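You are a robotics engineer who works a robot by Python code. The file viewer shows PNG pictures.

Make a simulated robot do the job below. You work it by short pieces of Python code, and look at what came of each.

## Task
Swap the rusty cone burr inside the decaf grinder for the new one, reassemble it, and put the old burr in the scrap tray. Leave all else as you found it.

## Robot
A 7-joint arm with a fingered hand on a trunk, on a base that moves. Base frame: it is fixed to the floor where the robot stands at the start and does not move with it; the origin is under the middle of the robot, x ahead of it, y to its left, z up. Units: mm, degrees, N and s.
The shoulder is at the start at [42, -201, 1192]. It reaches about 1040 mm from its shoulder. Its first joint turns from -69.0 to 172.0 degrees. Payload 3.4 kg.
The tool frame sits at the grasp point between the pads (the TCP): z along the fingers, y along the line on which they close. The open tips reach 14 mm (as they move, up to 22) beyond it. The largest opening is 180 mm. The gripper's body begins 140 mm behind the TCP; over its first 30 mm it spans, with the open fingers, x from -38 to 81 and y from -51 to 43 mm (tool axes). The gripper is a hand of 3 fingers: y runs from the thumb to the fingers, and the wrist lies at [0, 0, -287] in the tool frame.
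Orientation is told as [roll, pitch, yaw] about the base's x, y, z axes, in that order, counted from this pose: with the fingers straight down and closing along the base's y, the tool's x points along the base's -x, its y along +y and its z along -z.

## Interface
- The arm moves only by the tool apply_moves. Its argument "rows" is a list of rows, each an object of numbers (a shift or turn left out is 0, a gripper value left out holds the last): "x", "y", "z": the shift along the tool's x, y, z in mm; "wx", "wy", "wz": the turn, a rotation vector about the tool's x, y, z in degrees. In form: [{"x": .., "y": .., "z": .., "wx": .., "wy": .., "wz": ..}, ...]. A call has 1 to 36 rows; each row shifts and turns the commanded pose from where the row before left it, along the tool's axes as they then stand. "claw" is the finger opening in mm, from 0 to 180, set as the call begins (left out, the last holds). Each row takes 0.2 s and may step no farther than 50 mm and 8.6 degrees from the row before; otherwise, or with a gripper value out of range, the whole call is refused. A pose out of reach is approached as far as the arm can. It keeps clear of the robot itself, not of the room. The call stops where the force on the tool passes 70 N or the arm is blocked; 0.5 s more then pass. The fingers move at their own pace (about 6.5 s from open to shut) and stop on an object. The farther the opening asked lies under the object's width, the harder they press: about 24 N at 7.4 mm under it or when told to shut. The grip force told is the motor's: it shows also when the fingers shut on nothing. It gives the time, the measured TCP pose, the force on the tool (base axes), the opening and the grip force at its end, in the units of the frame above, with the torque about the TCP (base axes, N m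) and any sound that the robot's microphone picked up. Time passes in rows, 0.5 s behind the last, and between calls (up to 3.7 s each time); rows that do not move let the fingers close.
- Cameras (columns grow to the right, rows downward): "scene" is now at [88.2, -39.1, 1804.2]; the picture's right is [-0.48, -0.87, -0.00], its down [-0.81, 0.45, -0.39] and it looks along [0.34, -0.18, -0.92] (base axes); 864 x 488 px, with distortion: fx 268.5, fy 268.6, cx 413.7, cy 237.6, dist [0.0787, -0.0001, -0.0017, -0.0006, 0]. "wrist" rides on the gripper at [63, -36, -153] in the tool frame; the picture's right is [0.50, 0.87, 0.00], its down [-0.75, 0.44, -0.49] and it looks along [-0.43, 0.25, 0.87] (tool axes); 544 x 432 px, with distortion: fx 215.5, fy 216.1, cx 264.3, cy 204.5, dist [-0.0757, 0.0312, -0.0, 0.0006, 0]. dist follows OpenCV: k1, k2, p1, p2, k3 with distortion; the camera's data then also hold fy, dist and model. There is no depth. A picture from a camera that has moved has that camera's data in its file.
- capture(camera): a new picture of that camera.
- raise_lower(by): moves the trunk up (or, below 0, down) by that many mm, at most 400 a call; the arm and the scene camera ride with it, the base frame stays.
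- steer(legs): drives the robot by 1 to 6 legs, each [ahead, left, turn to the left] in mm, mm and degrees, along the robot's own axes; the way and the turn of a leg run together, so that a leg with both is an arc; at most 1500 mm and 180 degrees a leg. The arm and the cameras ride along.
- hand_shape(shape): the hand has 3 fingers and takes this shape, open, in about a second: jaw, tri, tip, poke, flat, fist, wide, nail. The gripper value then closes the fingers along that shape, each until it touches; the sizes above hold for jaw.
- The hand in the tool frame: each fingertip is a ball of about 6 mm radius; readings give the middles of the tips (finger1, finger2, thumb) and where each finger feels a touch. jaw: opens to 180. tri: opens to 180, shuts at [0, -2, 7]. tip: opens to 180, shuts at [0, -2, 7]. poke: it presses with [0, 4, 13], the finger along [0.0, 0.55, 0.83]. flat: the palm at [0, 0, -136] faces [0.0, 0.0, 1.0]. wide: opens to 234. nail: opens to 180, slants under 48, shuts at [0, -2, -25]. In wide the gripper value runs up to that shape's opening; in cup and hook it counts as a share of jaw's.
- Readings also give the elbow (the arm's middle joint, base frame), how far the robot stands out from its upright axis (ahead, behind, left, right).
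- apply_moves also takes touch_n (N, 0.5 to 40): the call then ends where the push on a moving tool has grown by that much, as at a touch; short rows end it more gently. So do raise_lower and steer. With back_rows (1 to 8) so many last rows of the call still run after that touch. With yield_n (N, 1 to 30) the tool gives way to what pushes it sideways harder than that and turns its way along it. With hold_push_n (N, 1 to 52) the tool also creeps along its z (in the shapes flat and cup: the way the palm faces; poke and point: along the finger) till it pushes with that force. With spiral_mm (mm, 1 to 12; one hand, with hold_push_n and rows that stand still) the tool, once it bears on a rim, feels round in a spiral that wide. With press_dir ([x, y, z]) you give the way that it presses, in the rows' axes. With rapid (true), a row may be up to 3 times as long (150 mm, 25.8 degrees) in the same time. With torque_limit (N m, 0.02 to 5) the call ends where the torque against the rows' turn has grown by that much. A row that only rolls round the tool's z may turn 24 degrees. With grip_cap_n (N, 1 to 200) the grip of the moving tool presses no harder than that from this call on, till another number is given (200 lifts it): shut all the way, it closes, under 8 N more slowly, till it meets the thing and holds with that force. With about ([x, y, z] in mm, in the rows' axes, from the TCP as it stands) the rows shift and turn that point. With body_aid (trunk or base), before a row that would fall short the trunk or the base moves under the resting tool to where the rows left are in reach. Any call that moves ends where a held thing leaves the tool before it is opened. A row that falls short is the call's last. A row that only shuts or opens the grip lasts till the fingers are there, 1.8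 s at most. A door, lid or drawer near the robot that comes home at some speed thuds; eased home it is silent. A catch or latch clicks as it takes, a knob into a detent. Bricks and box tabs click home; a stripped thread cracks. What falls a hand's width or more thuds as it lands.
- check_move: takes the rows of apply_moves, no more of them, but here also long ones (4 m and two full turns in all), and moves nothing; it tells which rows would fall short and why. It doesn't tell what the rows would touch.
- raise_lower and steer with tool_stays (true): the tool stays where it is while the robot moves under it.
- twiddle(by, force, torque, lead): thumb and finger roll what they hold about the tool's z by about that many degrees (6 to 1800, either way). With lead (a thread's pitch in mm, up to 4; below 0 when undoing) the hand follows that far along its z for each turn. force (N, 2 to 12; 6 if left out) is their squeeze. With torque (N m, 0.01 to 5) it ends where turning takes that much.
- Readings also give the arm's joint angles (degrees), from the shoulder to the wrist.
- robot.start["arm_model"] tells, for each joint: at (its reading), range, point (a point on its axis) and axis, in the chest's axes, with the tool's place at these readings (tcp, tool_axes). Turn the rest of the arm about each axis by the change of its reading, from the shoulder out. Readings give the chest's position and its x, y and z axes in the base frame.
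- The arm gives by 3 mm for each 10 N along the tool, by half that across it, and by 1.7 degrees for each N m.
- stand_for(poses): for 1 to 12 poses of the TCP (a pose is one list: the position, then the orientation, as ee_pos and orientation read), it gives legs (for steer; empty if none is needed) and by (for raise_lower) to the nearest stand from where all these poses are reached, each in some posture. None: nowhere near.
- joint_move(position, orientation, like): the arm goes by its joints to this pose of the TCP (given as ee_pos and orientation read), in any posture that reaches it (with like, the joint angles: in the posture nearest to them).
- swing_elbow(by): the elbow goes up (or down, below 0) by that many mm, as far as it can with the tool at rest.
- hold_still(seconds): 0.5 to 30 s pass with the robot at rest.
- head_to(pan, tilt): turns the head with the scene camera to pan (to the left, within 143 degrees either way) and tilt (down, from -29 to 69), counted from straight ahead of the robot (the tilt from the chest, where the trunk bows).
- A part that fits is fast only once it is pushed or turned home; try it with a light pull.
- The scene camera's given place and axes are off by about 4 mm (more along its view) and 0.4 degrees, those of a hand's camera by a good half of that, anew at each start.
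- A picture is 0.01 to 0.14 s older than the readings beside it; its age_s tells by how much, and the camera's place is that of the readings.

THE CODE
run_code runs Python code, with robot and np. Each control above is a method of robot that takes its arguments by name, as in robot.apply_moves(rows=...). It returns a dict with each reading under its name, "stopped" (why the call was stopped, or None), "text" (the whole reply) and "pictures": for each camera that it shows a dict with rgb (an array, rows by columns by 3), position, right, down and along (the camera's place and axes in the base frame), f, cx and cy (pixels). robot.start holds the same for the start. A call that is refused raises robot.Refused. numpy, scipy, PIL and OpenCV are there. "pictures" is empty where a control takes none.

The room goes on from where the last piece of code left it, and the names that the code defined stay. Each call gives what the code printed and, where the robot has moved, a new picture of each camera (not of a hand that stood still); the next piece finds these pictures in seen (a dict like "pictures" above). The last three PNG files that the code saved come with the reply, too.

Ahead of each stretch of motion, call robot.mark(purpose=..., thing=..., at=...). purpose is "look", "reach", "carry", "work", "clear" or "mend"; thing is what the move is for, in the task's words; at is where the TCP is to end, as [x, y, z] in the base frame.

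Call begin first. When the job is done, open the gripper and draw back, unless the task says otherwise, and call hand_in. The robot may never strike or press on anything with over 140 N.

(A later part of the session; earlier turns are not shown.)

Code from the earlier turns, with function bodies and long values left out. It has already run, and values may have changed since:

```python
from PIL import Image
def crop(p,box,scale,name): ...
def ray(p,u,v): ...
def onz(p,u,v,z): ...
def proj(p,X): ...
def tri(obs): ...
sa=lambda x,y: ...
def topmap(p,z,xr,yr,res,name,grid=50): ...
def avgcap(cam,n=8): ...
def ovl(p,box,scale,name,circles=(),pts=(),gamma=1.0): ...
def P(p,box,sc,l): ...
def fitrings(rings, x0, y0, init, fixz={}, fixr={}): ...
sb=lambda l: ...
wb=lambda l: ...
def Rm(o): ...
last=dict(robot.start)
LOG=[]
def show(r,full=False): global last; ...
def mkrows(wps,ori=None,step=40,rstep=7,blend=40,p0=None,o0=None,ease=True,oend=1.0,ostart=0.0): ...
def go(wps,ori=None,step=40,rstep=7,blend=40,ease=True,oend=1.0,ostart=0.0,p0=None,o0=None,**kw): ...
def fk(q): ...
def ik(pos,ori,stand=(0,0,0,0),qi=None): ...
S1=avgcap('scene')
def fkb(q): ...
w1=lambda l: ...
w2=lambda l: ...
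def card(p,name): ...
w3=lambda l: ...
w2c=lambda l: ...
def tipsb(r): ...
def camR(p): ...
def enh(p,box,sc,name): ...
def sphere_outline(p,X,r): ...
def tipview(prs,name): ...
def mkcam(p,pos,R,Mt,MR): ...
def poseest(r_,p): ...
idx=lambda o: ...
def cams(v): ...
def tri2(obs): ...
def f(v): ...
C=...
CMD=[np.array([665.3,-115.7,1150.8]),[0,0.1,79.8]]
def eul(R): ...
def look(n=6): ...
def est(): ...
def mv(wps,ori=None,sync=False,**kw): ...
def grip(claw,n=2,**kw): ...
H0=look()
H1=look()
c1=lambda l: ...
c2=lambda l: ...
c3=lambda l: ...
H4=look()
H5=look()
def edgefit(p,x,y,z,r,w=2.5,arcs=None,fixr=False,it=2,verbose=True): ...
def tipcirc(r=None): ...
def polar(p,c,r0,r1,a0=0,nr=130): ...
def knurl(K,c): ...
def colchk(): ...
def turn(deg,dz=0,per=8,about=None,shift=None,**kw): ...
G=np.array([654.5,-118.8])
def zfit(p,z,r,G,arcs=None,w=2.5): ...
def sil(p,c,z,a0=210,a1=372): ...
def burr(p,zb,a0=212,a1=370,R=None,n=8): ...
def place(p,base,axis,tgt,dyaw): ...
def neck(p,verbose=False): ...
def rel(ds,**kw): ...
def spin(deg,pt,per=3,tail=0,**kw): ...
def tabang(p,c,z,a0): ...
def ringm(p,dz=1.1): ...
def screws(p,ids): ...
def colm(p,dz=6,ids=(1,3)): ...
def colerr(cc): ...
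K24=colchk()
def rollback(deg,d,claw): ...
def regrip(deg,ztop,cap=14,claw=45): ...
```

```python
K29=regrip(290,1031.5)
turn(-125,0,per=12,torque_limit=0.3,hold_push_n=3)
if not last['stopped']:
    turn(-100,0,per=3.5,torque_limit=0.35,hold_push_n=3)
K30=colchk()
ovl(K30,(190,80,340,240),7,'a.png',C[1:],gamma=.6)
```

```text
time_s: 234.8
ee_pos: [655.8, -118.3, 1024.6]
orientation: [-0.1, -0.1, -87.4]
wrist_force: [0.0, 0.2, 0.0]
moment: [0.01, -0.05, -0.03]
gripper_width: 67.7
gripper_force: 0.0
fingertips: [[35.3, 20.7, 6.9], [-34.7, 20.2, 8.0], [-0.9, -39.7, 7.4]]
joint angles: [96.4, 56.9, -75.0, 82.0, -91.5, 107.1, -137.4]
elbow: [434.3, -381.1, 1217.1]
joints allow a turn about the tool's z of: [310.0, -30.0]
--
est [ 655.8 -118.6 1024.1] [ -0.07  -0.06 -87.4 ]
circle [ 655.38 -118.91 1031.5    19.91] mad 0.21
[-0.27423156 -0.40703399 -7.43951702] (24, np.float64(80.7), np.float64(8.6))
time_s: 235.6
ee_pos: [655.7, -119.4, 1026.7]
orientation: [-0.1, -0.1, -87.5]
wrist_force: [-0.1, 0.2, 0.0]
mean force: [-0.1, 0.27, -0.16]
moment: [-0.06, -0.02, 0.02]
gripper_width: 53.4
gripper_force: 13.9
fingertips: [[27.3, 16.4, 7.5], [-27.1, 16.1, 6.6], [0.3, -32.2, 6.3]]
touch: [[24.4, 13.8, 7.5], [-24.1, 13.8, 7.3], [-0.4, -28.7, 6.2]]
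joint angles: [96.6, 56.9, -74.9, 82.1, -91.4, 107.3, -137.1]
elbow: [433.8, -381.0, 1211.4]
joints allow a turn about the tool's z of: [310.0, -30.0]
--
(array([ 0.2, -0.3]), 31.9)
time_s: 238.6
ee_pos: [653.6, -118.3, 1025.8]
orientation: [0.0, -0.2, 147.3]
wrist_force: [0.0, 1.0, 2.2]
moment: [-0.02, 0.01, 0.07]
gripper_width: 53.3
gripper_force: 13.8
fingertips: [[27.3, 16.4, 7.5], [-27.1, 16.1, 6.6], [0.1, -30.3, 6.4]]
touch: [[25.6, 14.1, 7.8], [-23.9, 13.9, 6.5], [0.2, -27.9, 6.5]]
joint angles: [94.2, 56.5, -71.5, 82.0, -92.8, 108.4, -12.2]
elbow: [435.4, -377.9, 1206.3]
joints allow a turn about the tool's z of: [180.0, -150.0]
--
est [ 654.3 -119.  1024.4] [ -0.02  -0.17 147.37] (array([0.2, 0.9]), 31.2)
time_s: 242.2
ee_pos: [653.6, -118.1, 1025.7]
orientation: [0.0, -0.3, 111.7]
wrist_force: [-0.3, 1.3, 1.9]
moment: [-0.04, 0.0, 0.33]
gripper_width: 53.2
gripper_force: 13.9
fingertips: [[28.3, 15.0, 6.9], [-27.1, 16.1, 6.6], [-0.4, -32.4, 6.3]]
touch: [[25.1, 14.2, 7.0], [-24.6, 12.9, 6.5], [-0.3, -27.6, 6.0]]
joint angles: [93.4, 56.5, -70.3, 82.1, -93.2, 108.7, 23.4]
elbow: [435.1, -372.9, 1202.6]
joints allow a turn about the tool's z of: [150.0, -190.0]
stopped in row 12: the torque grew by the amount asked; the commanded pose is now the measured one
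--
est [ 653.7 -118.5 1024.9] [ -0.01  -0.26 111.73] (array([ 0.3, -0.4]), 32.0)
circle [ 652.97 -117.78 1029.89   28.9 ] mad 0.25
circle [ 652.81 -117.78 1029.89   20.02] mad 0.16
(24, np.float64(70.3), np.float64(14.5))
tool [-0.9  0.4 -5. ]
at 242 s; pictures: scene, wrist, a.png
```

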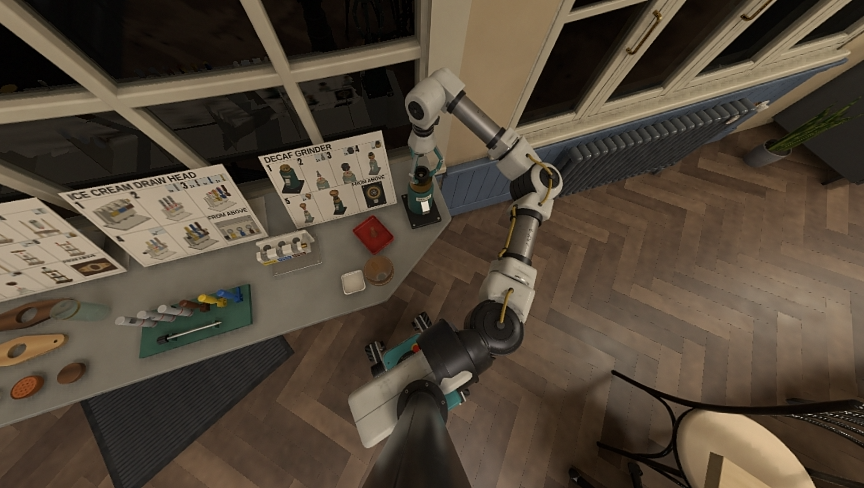

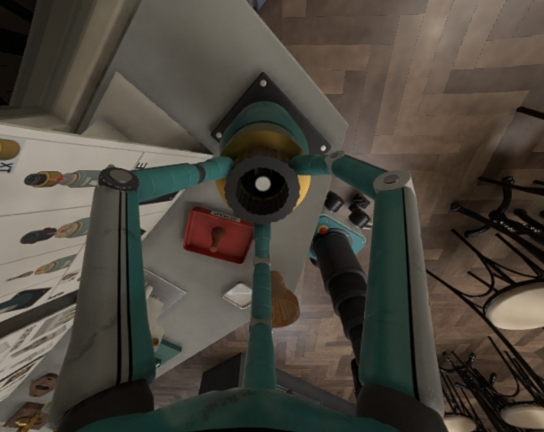

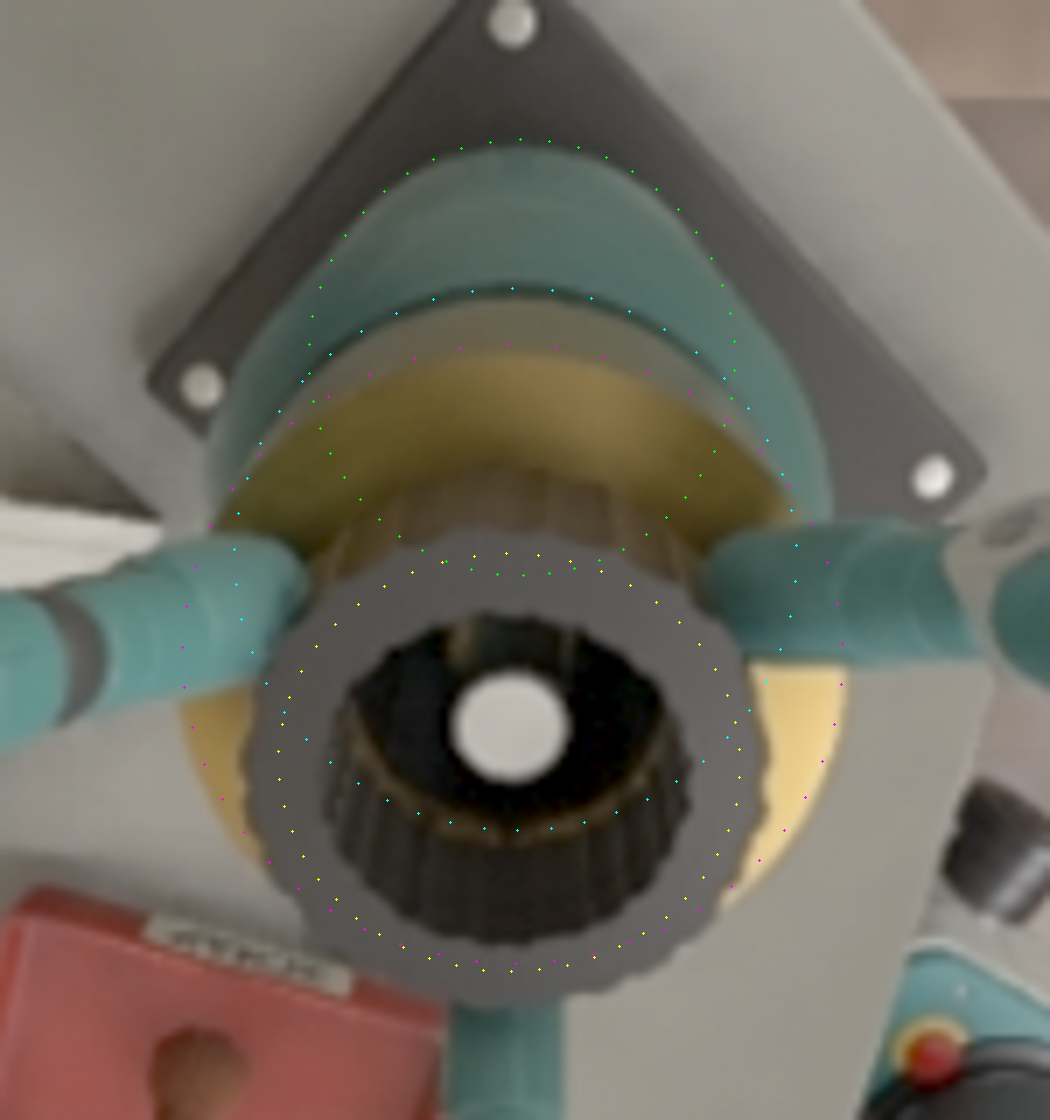

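```python
turn(-14,0,per=1,torque_limit=0.22)
K31=colchk()
```

```text
time_s: 246.4
ee_pos: [653.4, -118.2, 1025.6]
orientation: [0.0, -0.2, 102.3]
wrist_force: [1.0, 1.3, 1.5]
moment: [0.0, -0.06, 0.49]
gripper_width: 53.5
gripper_force: 14.1
fingertips: [[28.3, 15.0, 6.9], [-26.5, 14.9, 6.5], [-0.1, -32.2, 6.8]]
touch: [[25.2, 14.1, 7.4], [-25.5, 12.8, 6.0], [-0.4, -28.8, 7.2]]
joint angles: [95.7, 57.0, -74.1, 82.2, -91.6, 107.2, 33.0]
elbow: [434.9, -379.1, 1210.8]
joints allow a turn about the tool's z of: [140.0, -200.0]
stopped in row 13: the torque grew by the amount asked; the commanded pose is now the measured one
--
est [ 653.5 -119.1 1024.4] [  0.02  -0.24 102.33] (array([ 0.9, -0.7]), 31.5)
circle [ 653.24 -118.21 1029.39   28.89] mad 0.27
circle [ 653.01 -118.12 1029.39   20.04] mad 0.13
(24, np.float64(77.2), np.float64(5.6))
tool [-0.9  0.1 -5. ]
at 246 s; pictures: scene, wrist
```

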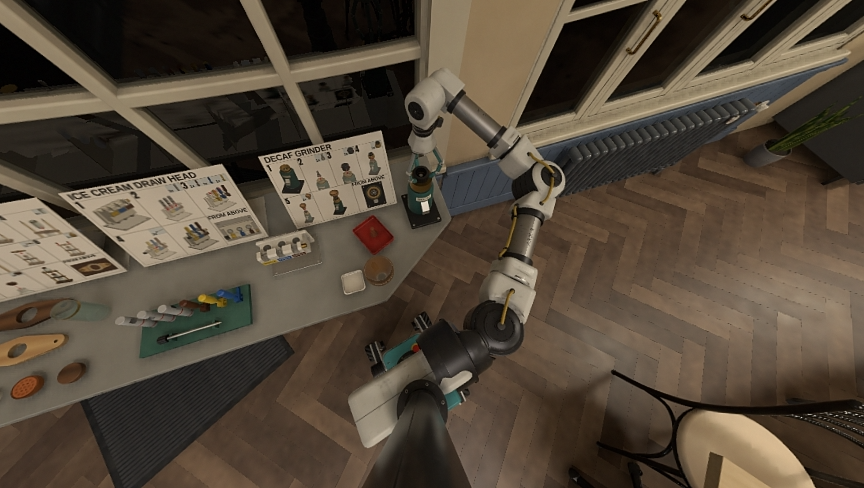

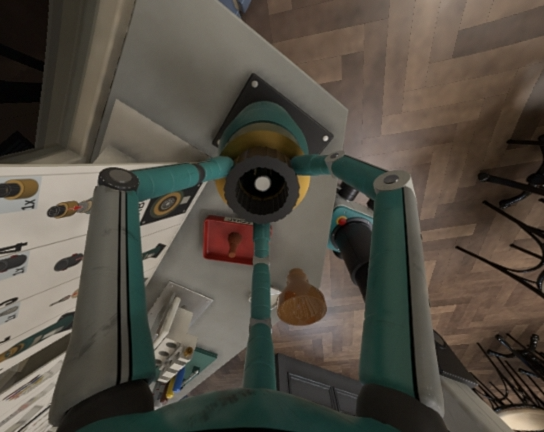

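```python
turn(-7,0,per=1,torque_limit=0.19)
K32=colchk()
rel([[0,0,1.5]]*6,touch_n=7)
```

```text
time_s: 247.8
ee_pos: [653.1, -117.9, 1025.6]
orientation: [-0.1, -0.2, 101.0]
wrist_force: [1.4, 1.2, 0.9]
moment: [-0.01, -0.06, 0.6]
gripper_width: 53.7
gripper_force: 14.2
fingertips: [[29.3, 14.7, 6.4], [-26.9, 14.4, 6.1], [-0.1, -32.2, 6.8]]
touch: [[25.1, 13.9, 7.2], [-25.1, 12.7, 6.2], [0.2, -29.4, 7.4]]
joint angles: [95.7, 57.0, -74.0, 82.4, -91.7, 107.2, 34.4]
elbow: [434.2, -382.1, 1214.2]
joints allow a turn about the tool's z of: [130.0, -200.0]
stopped in row 4: the torque grew by the amount asked; the commanded pose is now the measured one
--
est [ 653.5 -118.6 1024.5] [ -0.09  -0.18 101.07] (array([ 1.3, -0.4]), 31.8)
circle [ 653.53 -118.04 1029.52   28.89] mad 0.25
circle [ 653.29 -117.92 1029.52   20.06] mad 0.13
(24, np.float64(71.5), np.float64(5.8))
tool [-0.6 -0.1 -5. ]
time_s: 249.4
ee_pos: [653.6, -118.3, 1026.3]
orientation: [0.1, -0.3, 101.6]
wrist_force: [1.7, -0.9, -0.6]
moment: [-0.03, 0.05, 0.59]
gripper_width: 53.8
gripper_force: 13.9
fingertips: [[27.7, 15.7, 7.7], [-28.3, 13.9, 7.1], [0.1, -31.7, 5.4]]
touch: [[24.8, 14.0, 6.5], [-24.3, 12.4, 6.7], [-0.1, -29.1, 6.1]]
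joint angles: [95.7, 56.9, -73.8, 82.2, -91.6, 107.5, 33.8]
elbow: [436.0, -378.0, 1211.6]
joints allow a turn about the tool's z of: [130.0, -200.0]
stopped in row 5: the force on the tool changed by as much as was asked; the commanded pose now lies on the row's line, as far along as the tool got
--
est [ 653.7 -118.7 1025.3] [  0.11  -0.3  101.6 ]
at 249 s; pictures: scene, wrist
```

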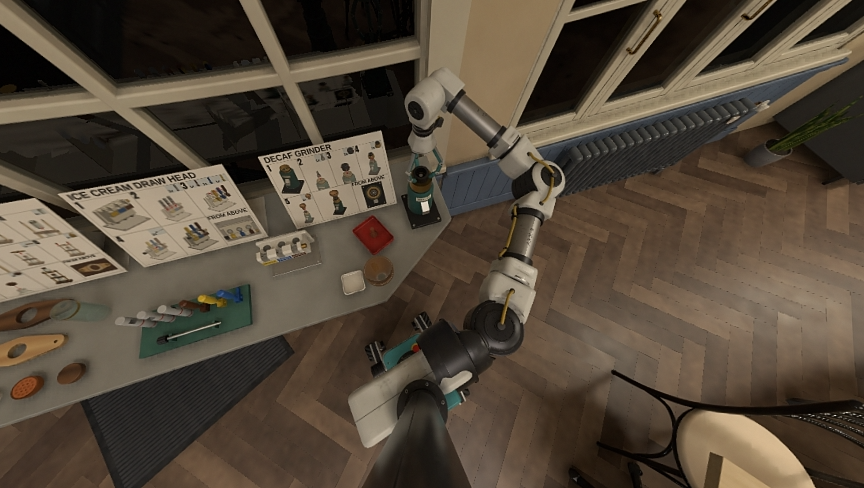

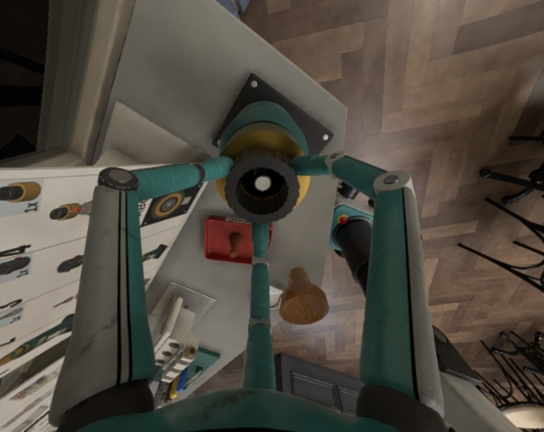

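```python
robot.mark(purpose='clear',thing='collar of the grinder',at=[*G,1075])
show(robot.apply_moves(rows=[{}],claw=68))
K33=colchk();zfit(K33,1031,19.8,G);CMD[0]=K33['pose'][0].copy();CMD[1]=list(eul(K33['pose'][1]))
h=edgefit(H5,368,74,904,51.5,arcs=[(-20,240)]);edgefit(H4,368,74,904,51.5,arcs=[(-20,240)]);edgefit(H0,*G,1119,51.5,arcs=[(-20,240)]);print(H0['pose'][0])
robot.mark(purpose='reach',thing='hopper',at=[h[0],h[1],897])
mv([[*G,1080],[430,30,1050],[h[0],h[1],990],[h[0],h[1],940]],[0,0,80],step=28,blend=50,claw=122,ostart=.08)
H6=look();h=edgefit(H6,h[0],h[1],904,51.5,arcs=[(-20,240)],w=3)
ovl(H6,(170,80,360,270),5,'a.png',[h],gamma=.7)
```

```text
time_s: 250.5
ee_pos: [653.6, -118.4, 1027.6]
orientation: [-0.3, -0.1, 100.1]
wrist_force: [-0.1, -0.1, 0.5]
mean force: [0.35, -0.14, -0.93]
moment: [-0.01, 0.05, 0.03]
gripper_width: 68.5
gripper_force: 0.1
fingertips: [[34.3, 20.0, 7.1], [-35.1, 18.6, 6.6], [0.6, -40.1, 7.0]]
joint angles: [95.7, 57.0, -73.8, 82.6, -91.8, 107.3, 35.5]
elbow: [433.9, -380.3, 1212.8]
joints allow a turn about the tool's z of: [130.0, -200.0]
--
circle [ 653.47 -118.22 1031.37   28.64] mad 0.24
circle [ 653.29 -118.16 1031.37   19.85] mad 0.14
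(24, np.float64(61.6), np.float64(5.6))
tool [-0.5 -0.4 -5. ]
zfit [ 654.06 -119.14 1033.9    19.5 ]
circle [366.66  75.97 904.    51.7 ] mad 0.09
circle [367.18  75.43 904.    51.52] mad 0.1
circle [ 653.2  -117.78 1119.     51.47] mad 0.13
[ 654.69826342 -118.55643161 1111.60807261]
time_s: 254.8
ee_pos: [367.4, 76.8, 942.1]
orientation: [0.1, 0.2, 80.0]
wrist_force: [0.1, -1.0, -0.7]
moment: [-0.02, -0.01, 0.0]
gripper_width: 119.4
gripper_force: 0.0
fingertips: [[58.3, 34.0, 6.8], [-58.0, 33.8, 6.6], [0.0, -67.0, 7.3]]
joint angles: [99.8, 37.0, -91.0, 121.0, -84.6, 90.0, 114.2]
elbow: [484.8, -256.4, 1228.7]
joints allow a turn about the tool's z of: [60.0, -280.0]
--
est [367.9  76.5 940.7] [ 0.14  0.17 80.  ] est-cmd [1.2 0.5 0.7] stopped None
circle [367.29  76.01 904.    51.7 ] mad 0.17
at 255 s; pictures: scene, wrist, a.png
```

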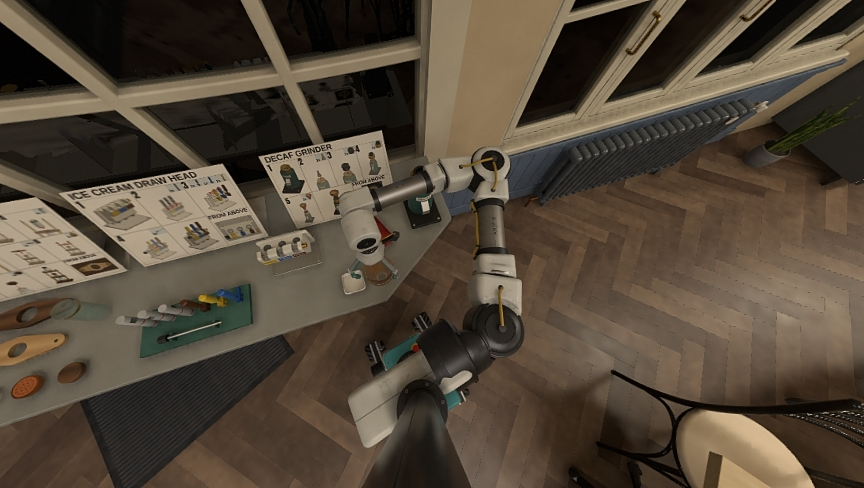

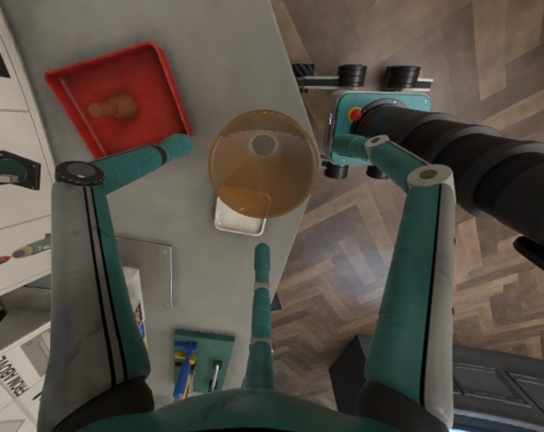

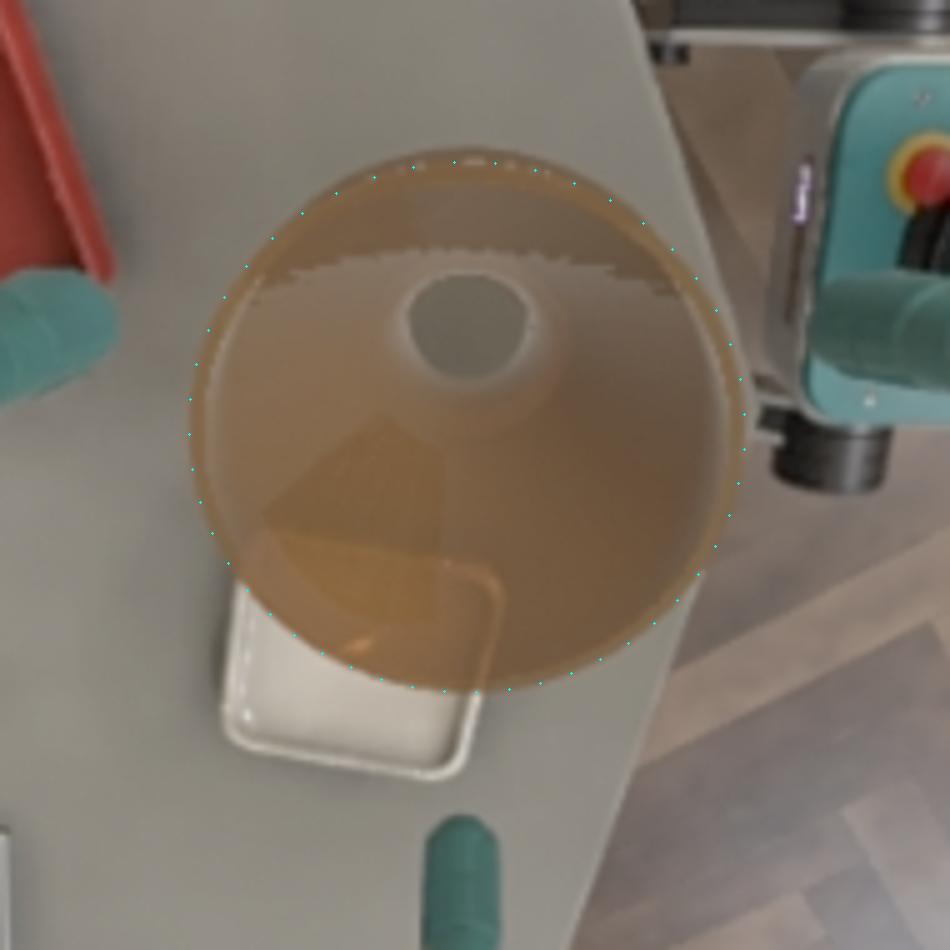

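```python
CMD[0]=H6['pose'][0].copy();CMD[1]=list(eul(H6['pose'][1]))
mv([[h[0]+.3,h[1]-.3,920],[h[0]+.3,h[1]-.3,897]],step=10,claw=110)
H7=look();h=edgefit(H7,h[0],h[1],904,51.5,arcs=[(-20,240)],w=3);d=H7['pose'][1].T@(np.array(h[:3])-H7['pose'][0]);print(d)
show(robot.apply_moves(rows=[dict(x=float(d[0]),y=float(d[1]),z=float(np.clip(d[2]+7.2,-2,2))),{},{}],claw=90,grip_cap_n=12));print(tipcirc())
H8=look();CMD[0]=H8['pose'][0].copy();CMD[1]=list(eul(H8['pose'][1]))
wp=[[*CMD[0][:2],1030],[540,-45,1160],[*G,1160],[*G,1146]]
print(robot.check_move(rows=mkrows(wp,CMD[1],p0=CMD[0],o0=CMD[1],step=24,blend=60))['text'])
ovl(H8,(170,80,360,270),5,'a.png',[h],gamma=.7)
```

```text
time_s: 257.2
ee_pos: [367.3, 74.4, 897.3]
orientation: [0.1, 0.1, 80.0]
wrist_force: [0.0, 0.8, 0.2]
moment: [0.01, 0.02, -0.06]
gripper_width: 109.9
gripper_force: 0.1
fingertips: [[53.1, 30.9, 6.2], [-53.2, 31.0, 7.0], [-0.2, -62.3, 6.5]]
joint angles: [95.7, 37.1, -93.6, 121.4, -90.1, 87.3, 114.5]
elbow: [485.7, -259.2, 1203.1]
joints allow a turn about the tool's z of: [60.0, -280.0]
--
est [367.   74.5 895.9] [ 0.17  0.1  80.01] est-cmd [-0.6 -1.2 -1.1] stopped None
circle [366.89  74.97 904.    51.78] mad 0.15
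[-0.44310664  0.20895468 -8.09886911]
time_s: 258.3
ee_pos: [366.8, 76.2, 897.9]
orientation: [0.1, 0.1, 80.0]
wrist_force: [1.2, -0.2, -0.3]
mean force: [0.08, 0.03, 0.06]
moment: [-0.02, -0.04, -0.01]
gripper_width: 95.3
gripper_force: 12.5
fingertips: [[47.9, 28.8, 7.3], [-47.7, 28.5, 6.6], [-0.2, -52.6, 6.7]]
touch: [[44.6, 25.8, 6.0], [-44.1, 27.3, 7.4], [-0.9, -49.2, 8.1]]
joint angles: [95.8, 37.1, -93.6, 121.3, -90.0, 87.3, 114.4]
elbow: [485.7, -259.2, 1203.1]
joints allow a turn about the tool's z of: [60.0, -280.0]
--
(array([0.2, 2.1]), 54.7)
every row is in reach
fingertips at the last pose, as now bent (base frame): [[618.0, -161.0, 1140.0], [635.0, -67.0, 1140.0], [707.0, -127.0, 1140.0]]
at 258 s; pictures: scene, wrist, a.png
```

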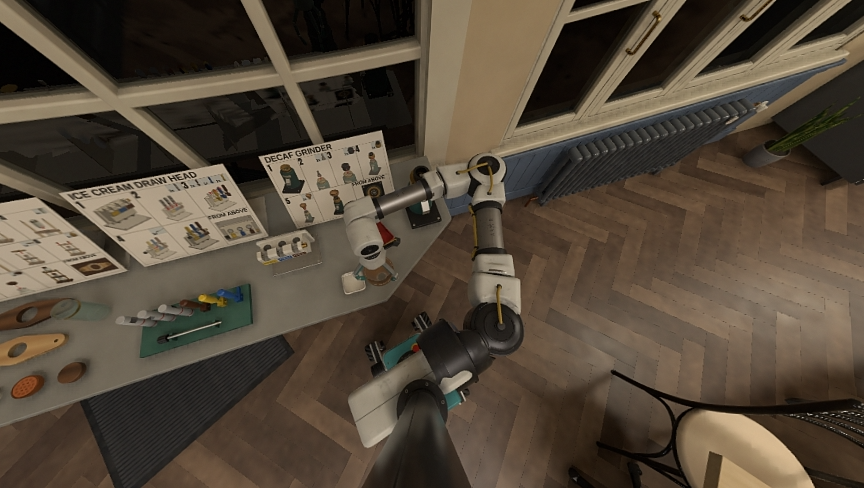

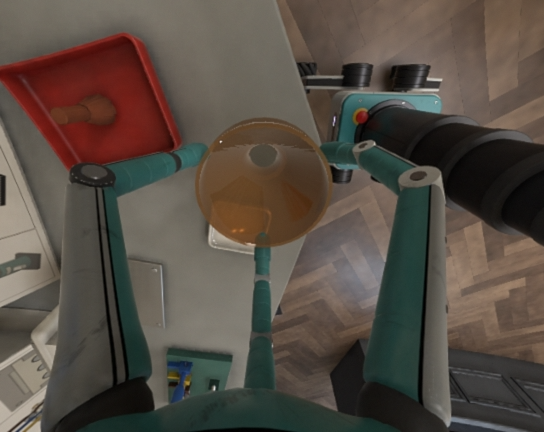

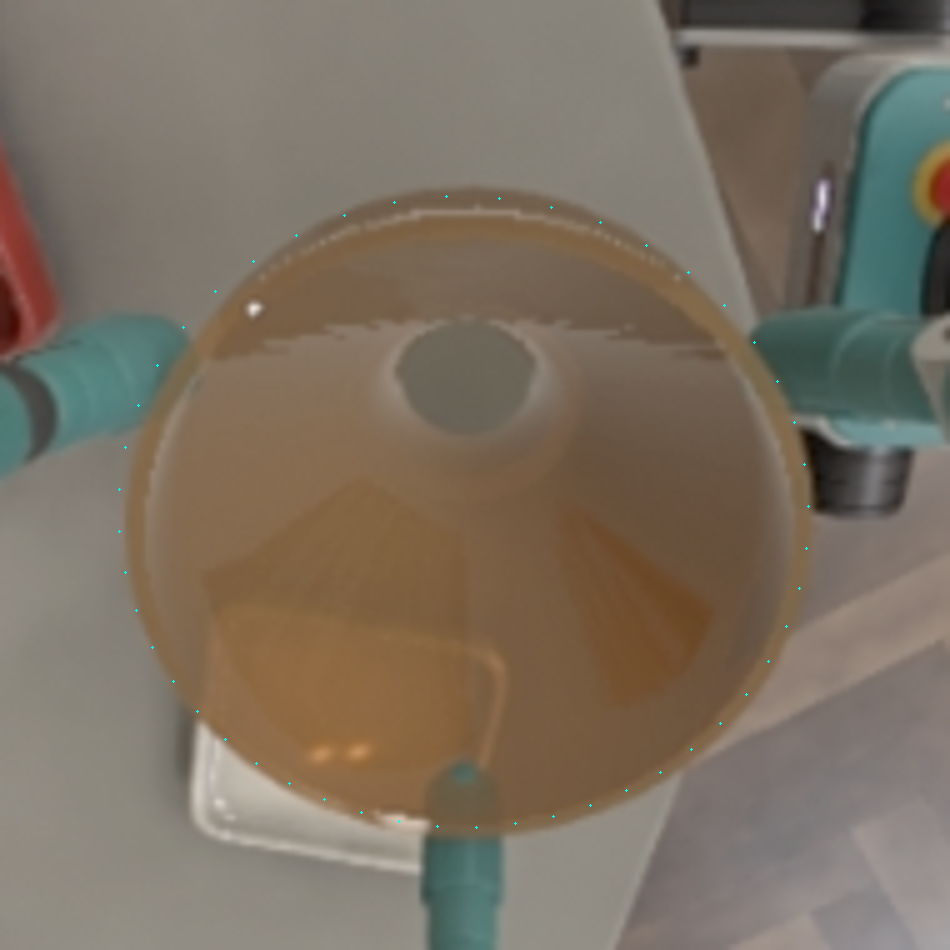

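```python
robot.mark(purpose='carry',thing='hopper',at=[655,-118.8,1112])
mv([[*CMD[0][:2],1030],[540,-45,1160],[655.2,-118.8,1160],[655.2,-118.8,1141]],step=22,blend=60)
H9=look(12);S14=avgcap('scene')
def hopm(p):
    pos=p['pose'][0];zt=pos[2]+7.3
    a=edgefit(p,*pos[:2],zt,51.5,arcs=[(-20,240)],w=3,verbose=False)
    b=edgefit(p,a[0],a[1],zt-105,15.5,arcs=[(20,200)],w=2.5,verbose=False)
    bd=edgefit(p,*G,962,41.2,arcs=[(255,325)],fixr=True,w=2.5,verbose=False)
    r=lambda v:(np.array(v[:2])-G).round(2)
    print('z',pos[2].round(1),'top',r(a),'bot',r(b),round(b[3],2),'body',r(bd),'screws',screws(p,(0,2)).round(2),'tcp',r(pos));return a,b,bd
hopm(H0);hopm(H1);cc=hopm(H9)
b_=(215,85,315,185)
Image.fromarray(np.hstack([enh(H1,b_,7,None),enh(H9,b_,7,None)])).save('b.png')
ovl(H9,b_,10,'a.png',cc,gamma=.6)
ovl(S14,(385,90,475,235),7,'c.png',gamma=.7)
```

```text
time_s: 264.6
ee_pos: [654.3, -118.3, 1141.2]
orientation: [0.0, 0.0, 79.9]
wrist_force: [-0.2, -0.3, -0.9]
moment: [0.02, 0.02, 0.01]
gripper_width: 95.2
gripper_force: 11.6
fingertips: [[47.9, 28.8, 7.3], [-47.7, 28.5, 6.6], [-0.2, -52.6, 6.7]]
touch: [[45.5, 26.2, 7.0], [-43.6, 25.9, 7.0], [-0.2, -50.1, 7.2]]
joint angles: [123.7, 52.4, -100.4, 73.7, -76.7, 107.7, 51.9]
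elbow: [423.0, -363.2, 1318.0]
joints allow a turn about the tool's z of: [120.0, -220.0]
--
est [ 653.5 -118.7 1141.2] [-0.02  0.04 79.93] est-cmd [-1.7  0.1  0.2] stopped None
z 1111.6 top [-1.32  1.12] bot [-0.78  1.36] 15.4 body [1.34 1.29] screws [-1.12  1.39] tcp [0.2  0.24]
z 1157.4 top [-1.37  0.86] bot [-0.75  3.25] 13.93 body [0.26 0.78] screws [-0.61  1.61] tcp [ 0.21 -0.13]
z 1141.2 top [-2.33  0.76] bot [-0.89  0.74] 15.63 body [-0.05  0.19] screws [-1.08  1.65] tcp [-1.   0.1]
at 265 s; pictures: scene, wrist, b.png, a.png, c.png
```

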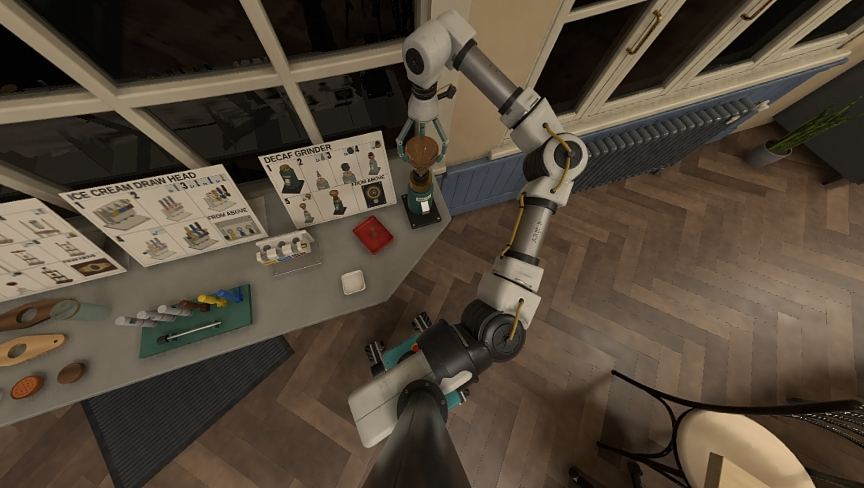

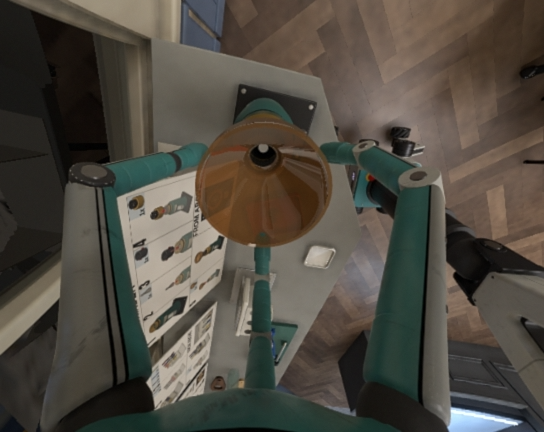

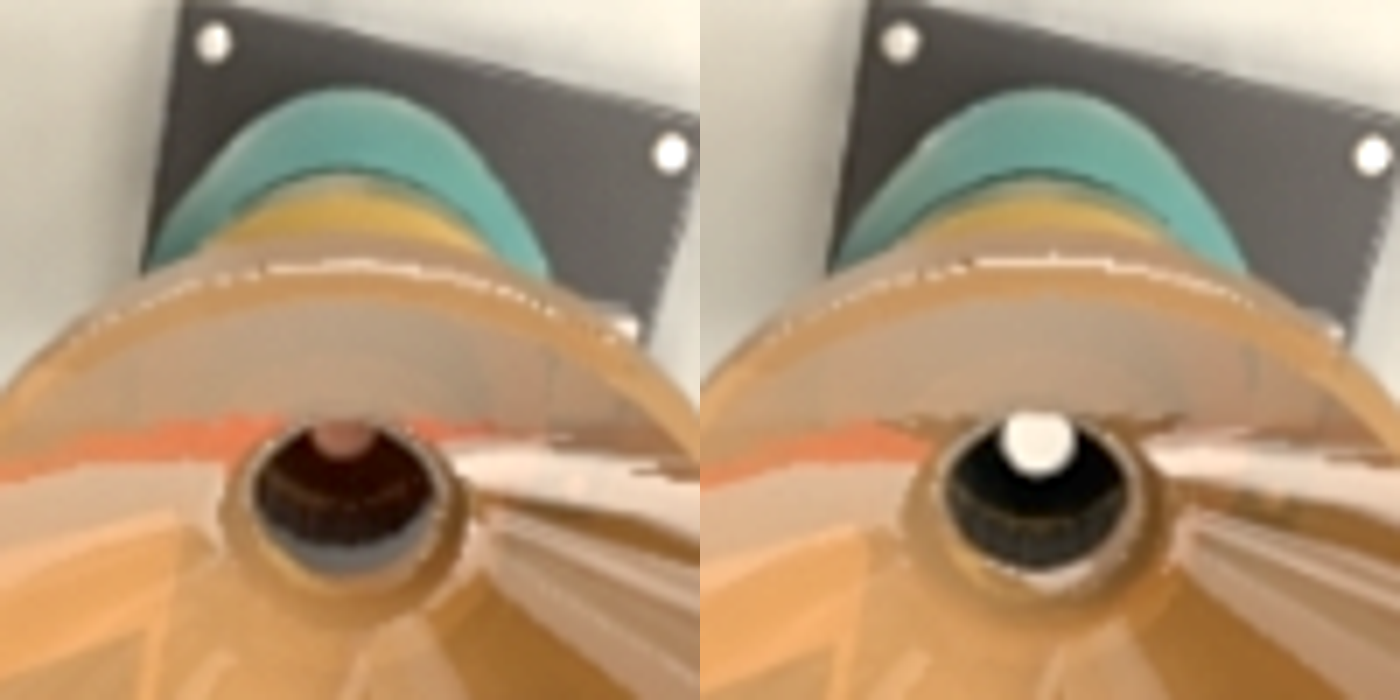

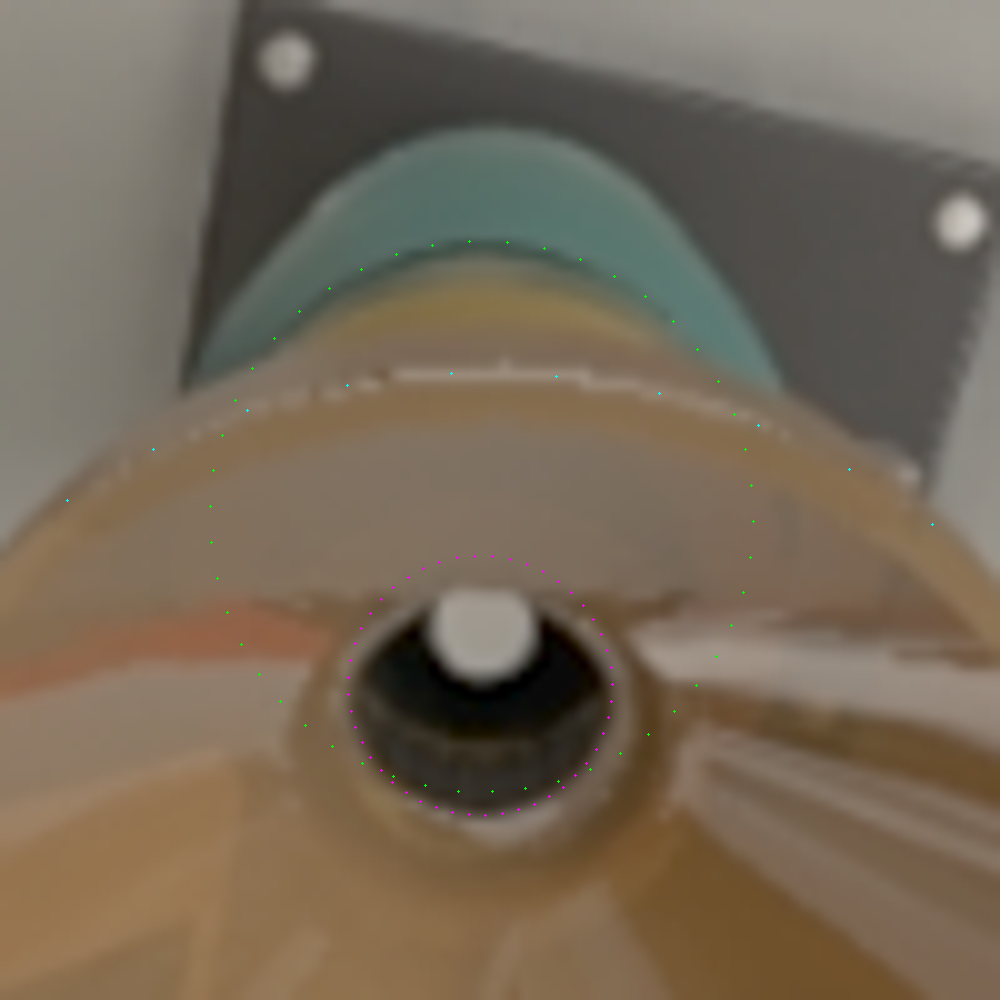

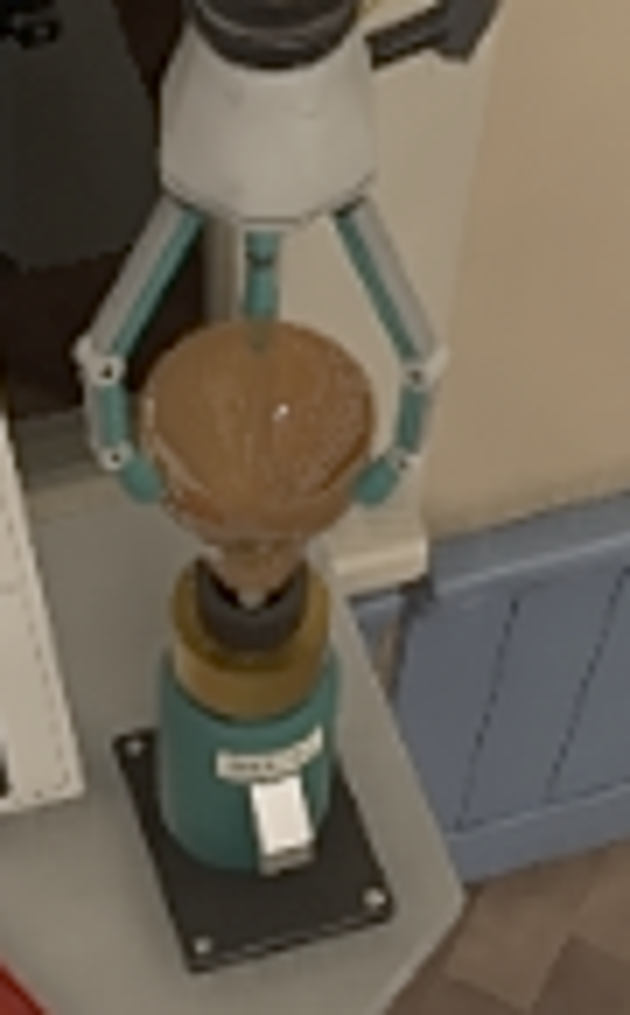

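```python
rel([[0.45,0.6,-1.5]]+[[0,0,-2]]*7+[[0,0,-2.5]]*9,touch_n=5)
H10=look(12);cc=hopm(H10)
b_=(215,85,315,185)
Image.fromarray(np.hstack([enh(H0,b_,7,None),enh(H10,b_,7,None)])).save('b.png')
```

```text
time_s: 268.5
ee_pos: [654.5, -116.8, 1111.7]
orientation: [0.1, 0.0, 79.9]
wrist_force: [0.3, 0.4, 0.0]
moment: [-0.01, 0.02, 0.0]
gripper_width: 95.3
gripper_force: 11.9
fingertips: [[47.9, 28.8, 7.3], [-47.7, 28.5, 6.6], [-0.2, -52.6, 6.7]]
touch: [[44.8, 25.9, 7.1], [-44.0, 25.7, 7.1], [-1.1, -50.5, 7.1]]
joint angles: [121.1, 53.8, -100.5, 76.2, -77.5, 104.9, 52.7]
elbow: [421.3, -369.3, 1304.2]
joints allow a turn about the tool's z of: [120.0, -220.0]
stopped in row 17: the force on the tool changed by as much as was asked; the commanded pose now lies on the row's line, as far along as the tool got
--
est [ 654.3 -117.7 1111. ] [ 0.12 -0.03 79.99]
z 1111.0 top [-1.64  1.87] bot [-0.47  1.69] 15.39 body [-0.17  0.78] screws [-1.02  2.22] tcp [-0.2   1.05]
at 269 s; pictures: scene, wrist, b.png
```

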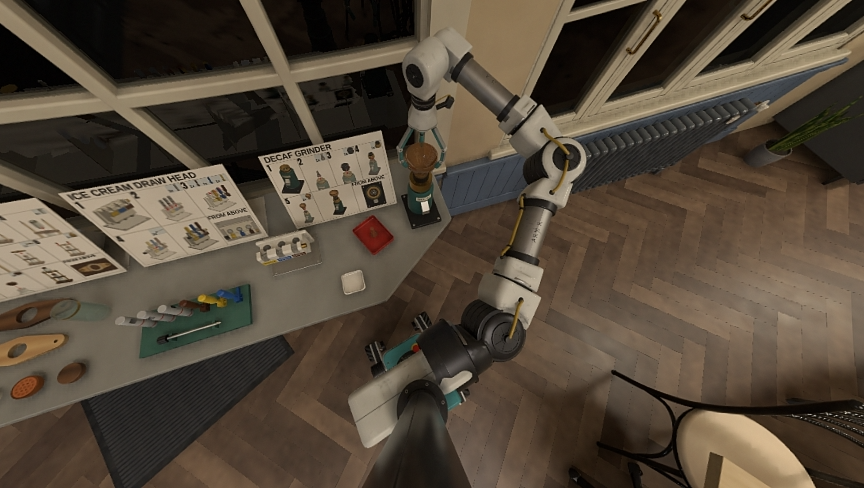

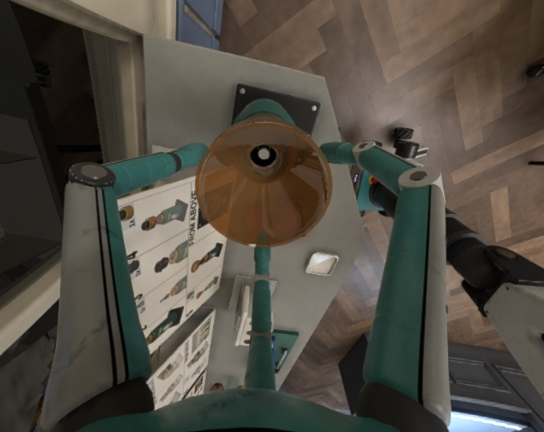

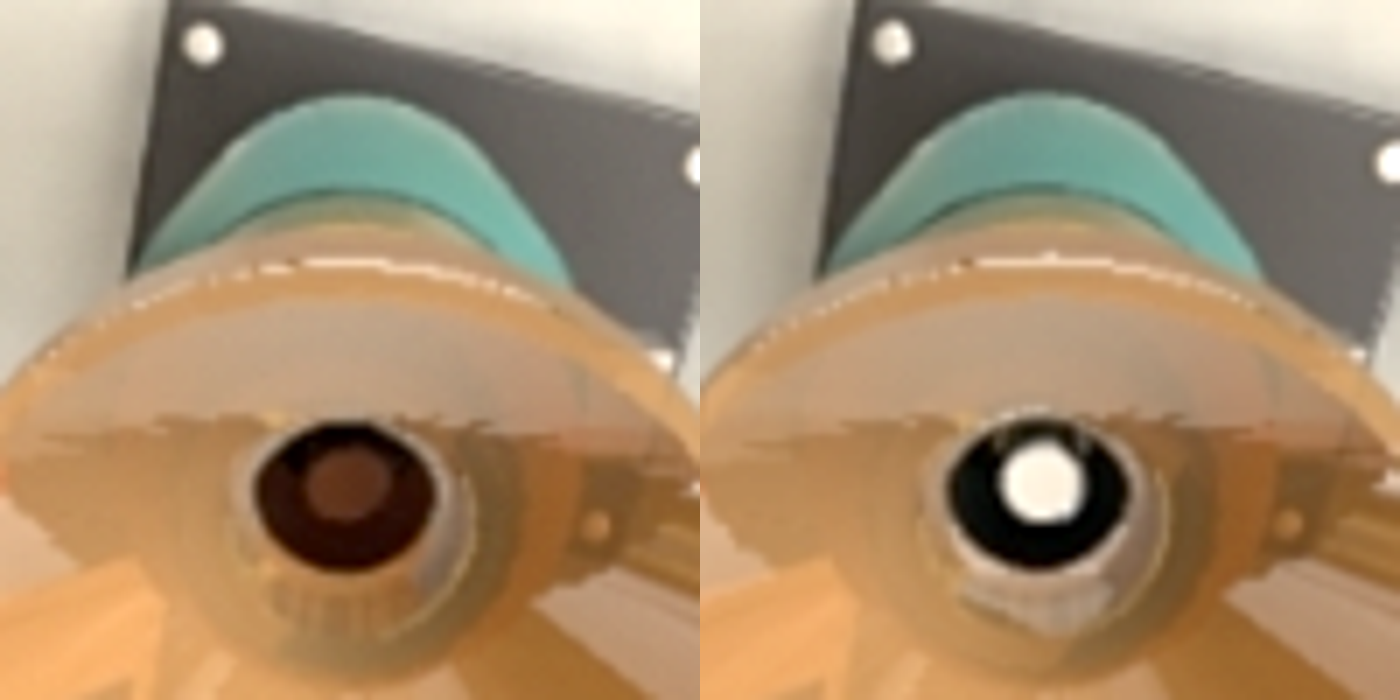

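```python
robot.mark(purpose='clear',thing='hopper',at=[480,-160,1155])
show(robot.apply_moves(rows=[{}],claw=116))
wp=[[*CMD[0][:2],1165],[480,-160,1155]]
t=robot.check_move(rows=mkrows(wp,[0,0,70],p0=CMD[0],o0=CMD[1],step=18,blend=14,ostart=.25))['text'];print(t)
if t.startswith('every'):
    mv(wp,[0,0,70],step=18,blend=14,ostart=.25,claw=150)
    F=look();S15=avgcap('scene')
    b_=(245,125,465,310)
    Image.fromarray(np.hstack([enh(S1,b_,3.4,None),enh(S15,b_,3.4,None)])).save('b.png')
    ovl(F,(80,100,330,300),5,'a.png',C,gamma=.7)
print([l['text'] for l in LOG if 'sound' in l['text'] or 'heard' in l['text']])
```

```text
time_s: 269.7
ee_pos: [654.7, -117.2, 1110.5]
orientation: [0.0, 0.0, 79.9]
wrist_force: [0.0, -0.1, 0.3]
mean force: [0.02, -0.14, 0.74]
moment: [0.0, -0.01, -0.02]
gripper_width: 115.2
gripper_force: 0.1
fingertips: [[55.5, 32.3, 6.5], [-55.7, 31.4, 7.5], [0.3, -65.1, 6.8]]
joint angles: [121.0, 53.9, -100.5, 76.4, -77.6, 104.8, 52.9]
elbow: [421.3, -369.3, 1304.2]
joints allow a turn about the tool's z of: [120.0, -220.0]
--
every row is in reach
fingertips at the last pose, as now bent (base frame): [[431.0, -201.0, 1147.0], [470.0, -96.0, 1147.0], [542.0, -182.0, 1147.0]]
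time_s: 273.2
ee_pos: [480.4, -159.5, 1155.0]
orientation: [-0.1, -0.1, 70.2]
wrist_force: [0.2, 0.7, 0.2]
moment: [-0.01, 0.04, 0.01]
gripper_width: 149.5
gripper_force: 0.0
fingertips: [[70.2, 39.7, 8.0], [-69.8, 40.1, 6.6], [-0.2, -80.5, 7.0]]
joint angles: [135.4, 69.0, -101.0, 106.9, -67.4, 111.9, 80.9]
elbow: [349.6, -454.6, 1302.0]
joints allow a turn about the tool's z of: [90.0, -250.0]
--
est [ 480.6 -159.5 1154.3] [-0.08 -0.14 70.15] est-cmd [ 0.6  0.5 -0.7] stopped None
[]
at 273 s; pictures: scene, wrist, b.png, a.png
```

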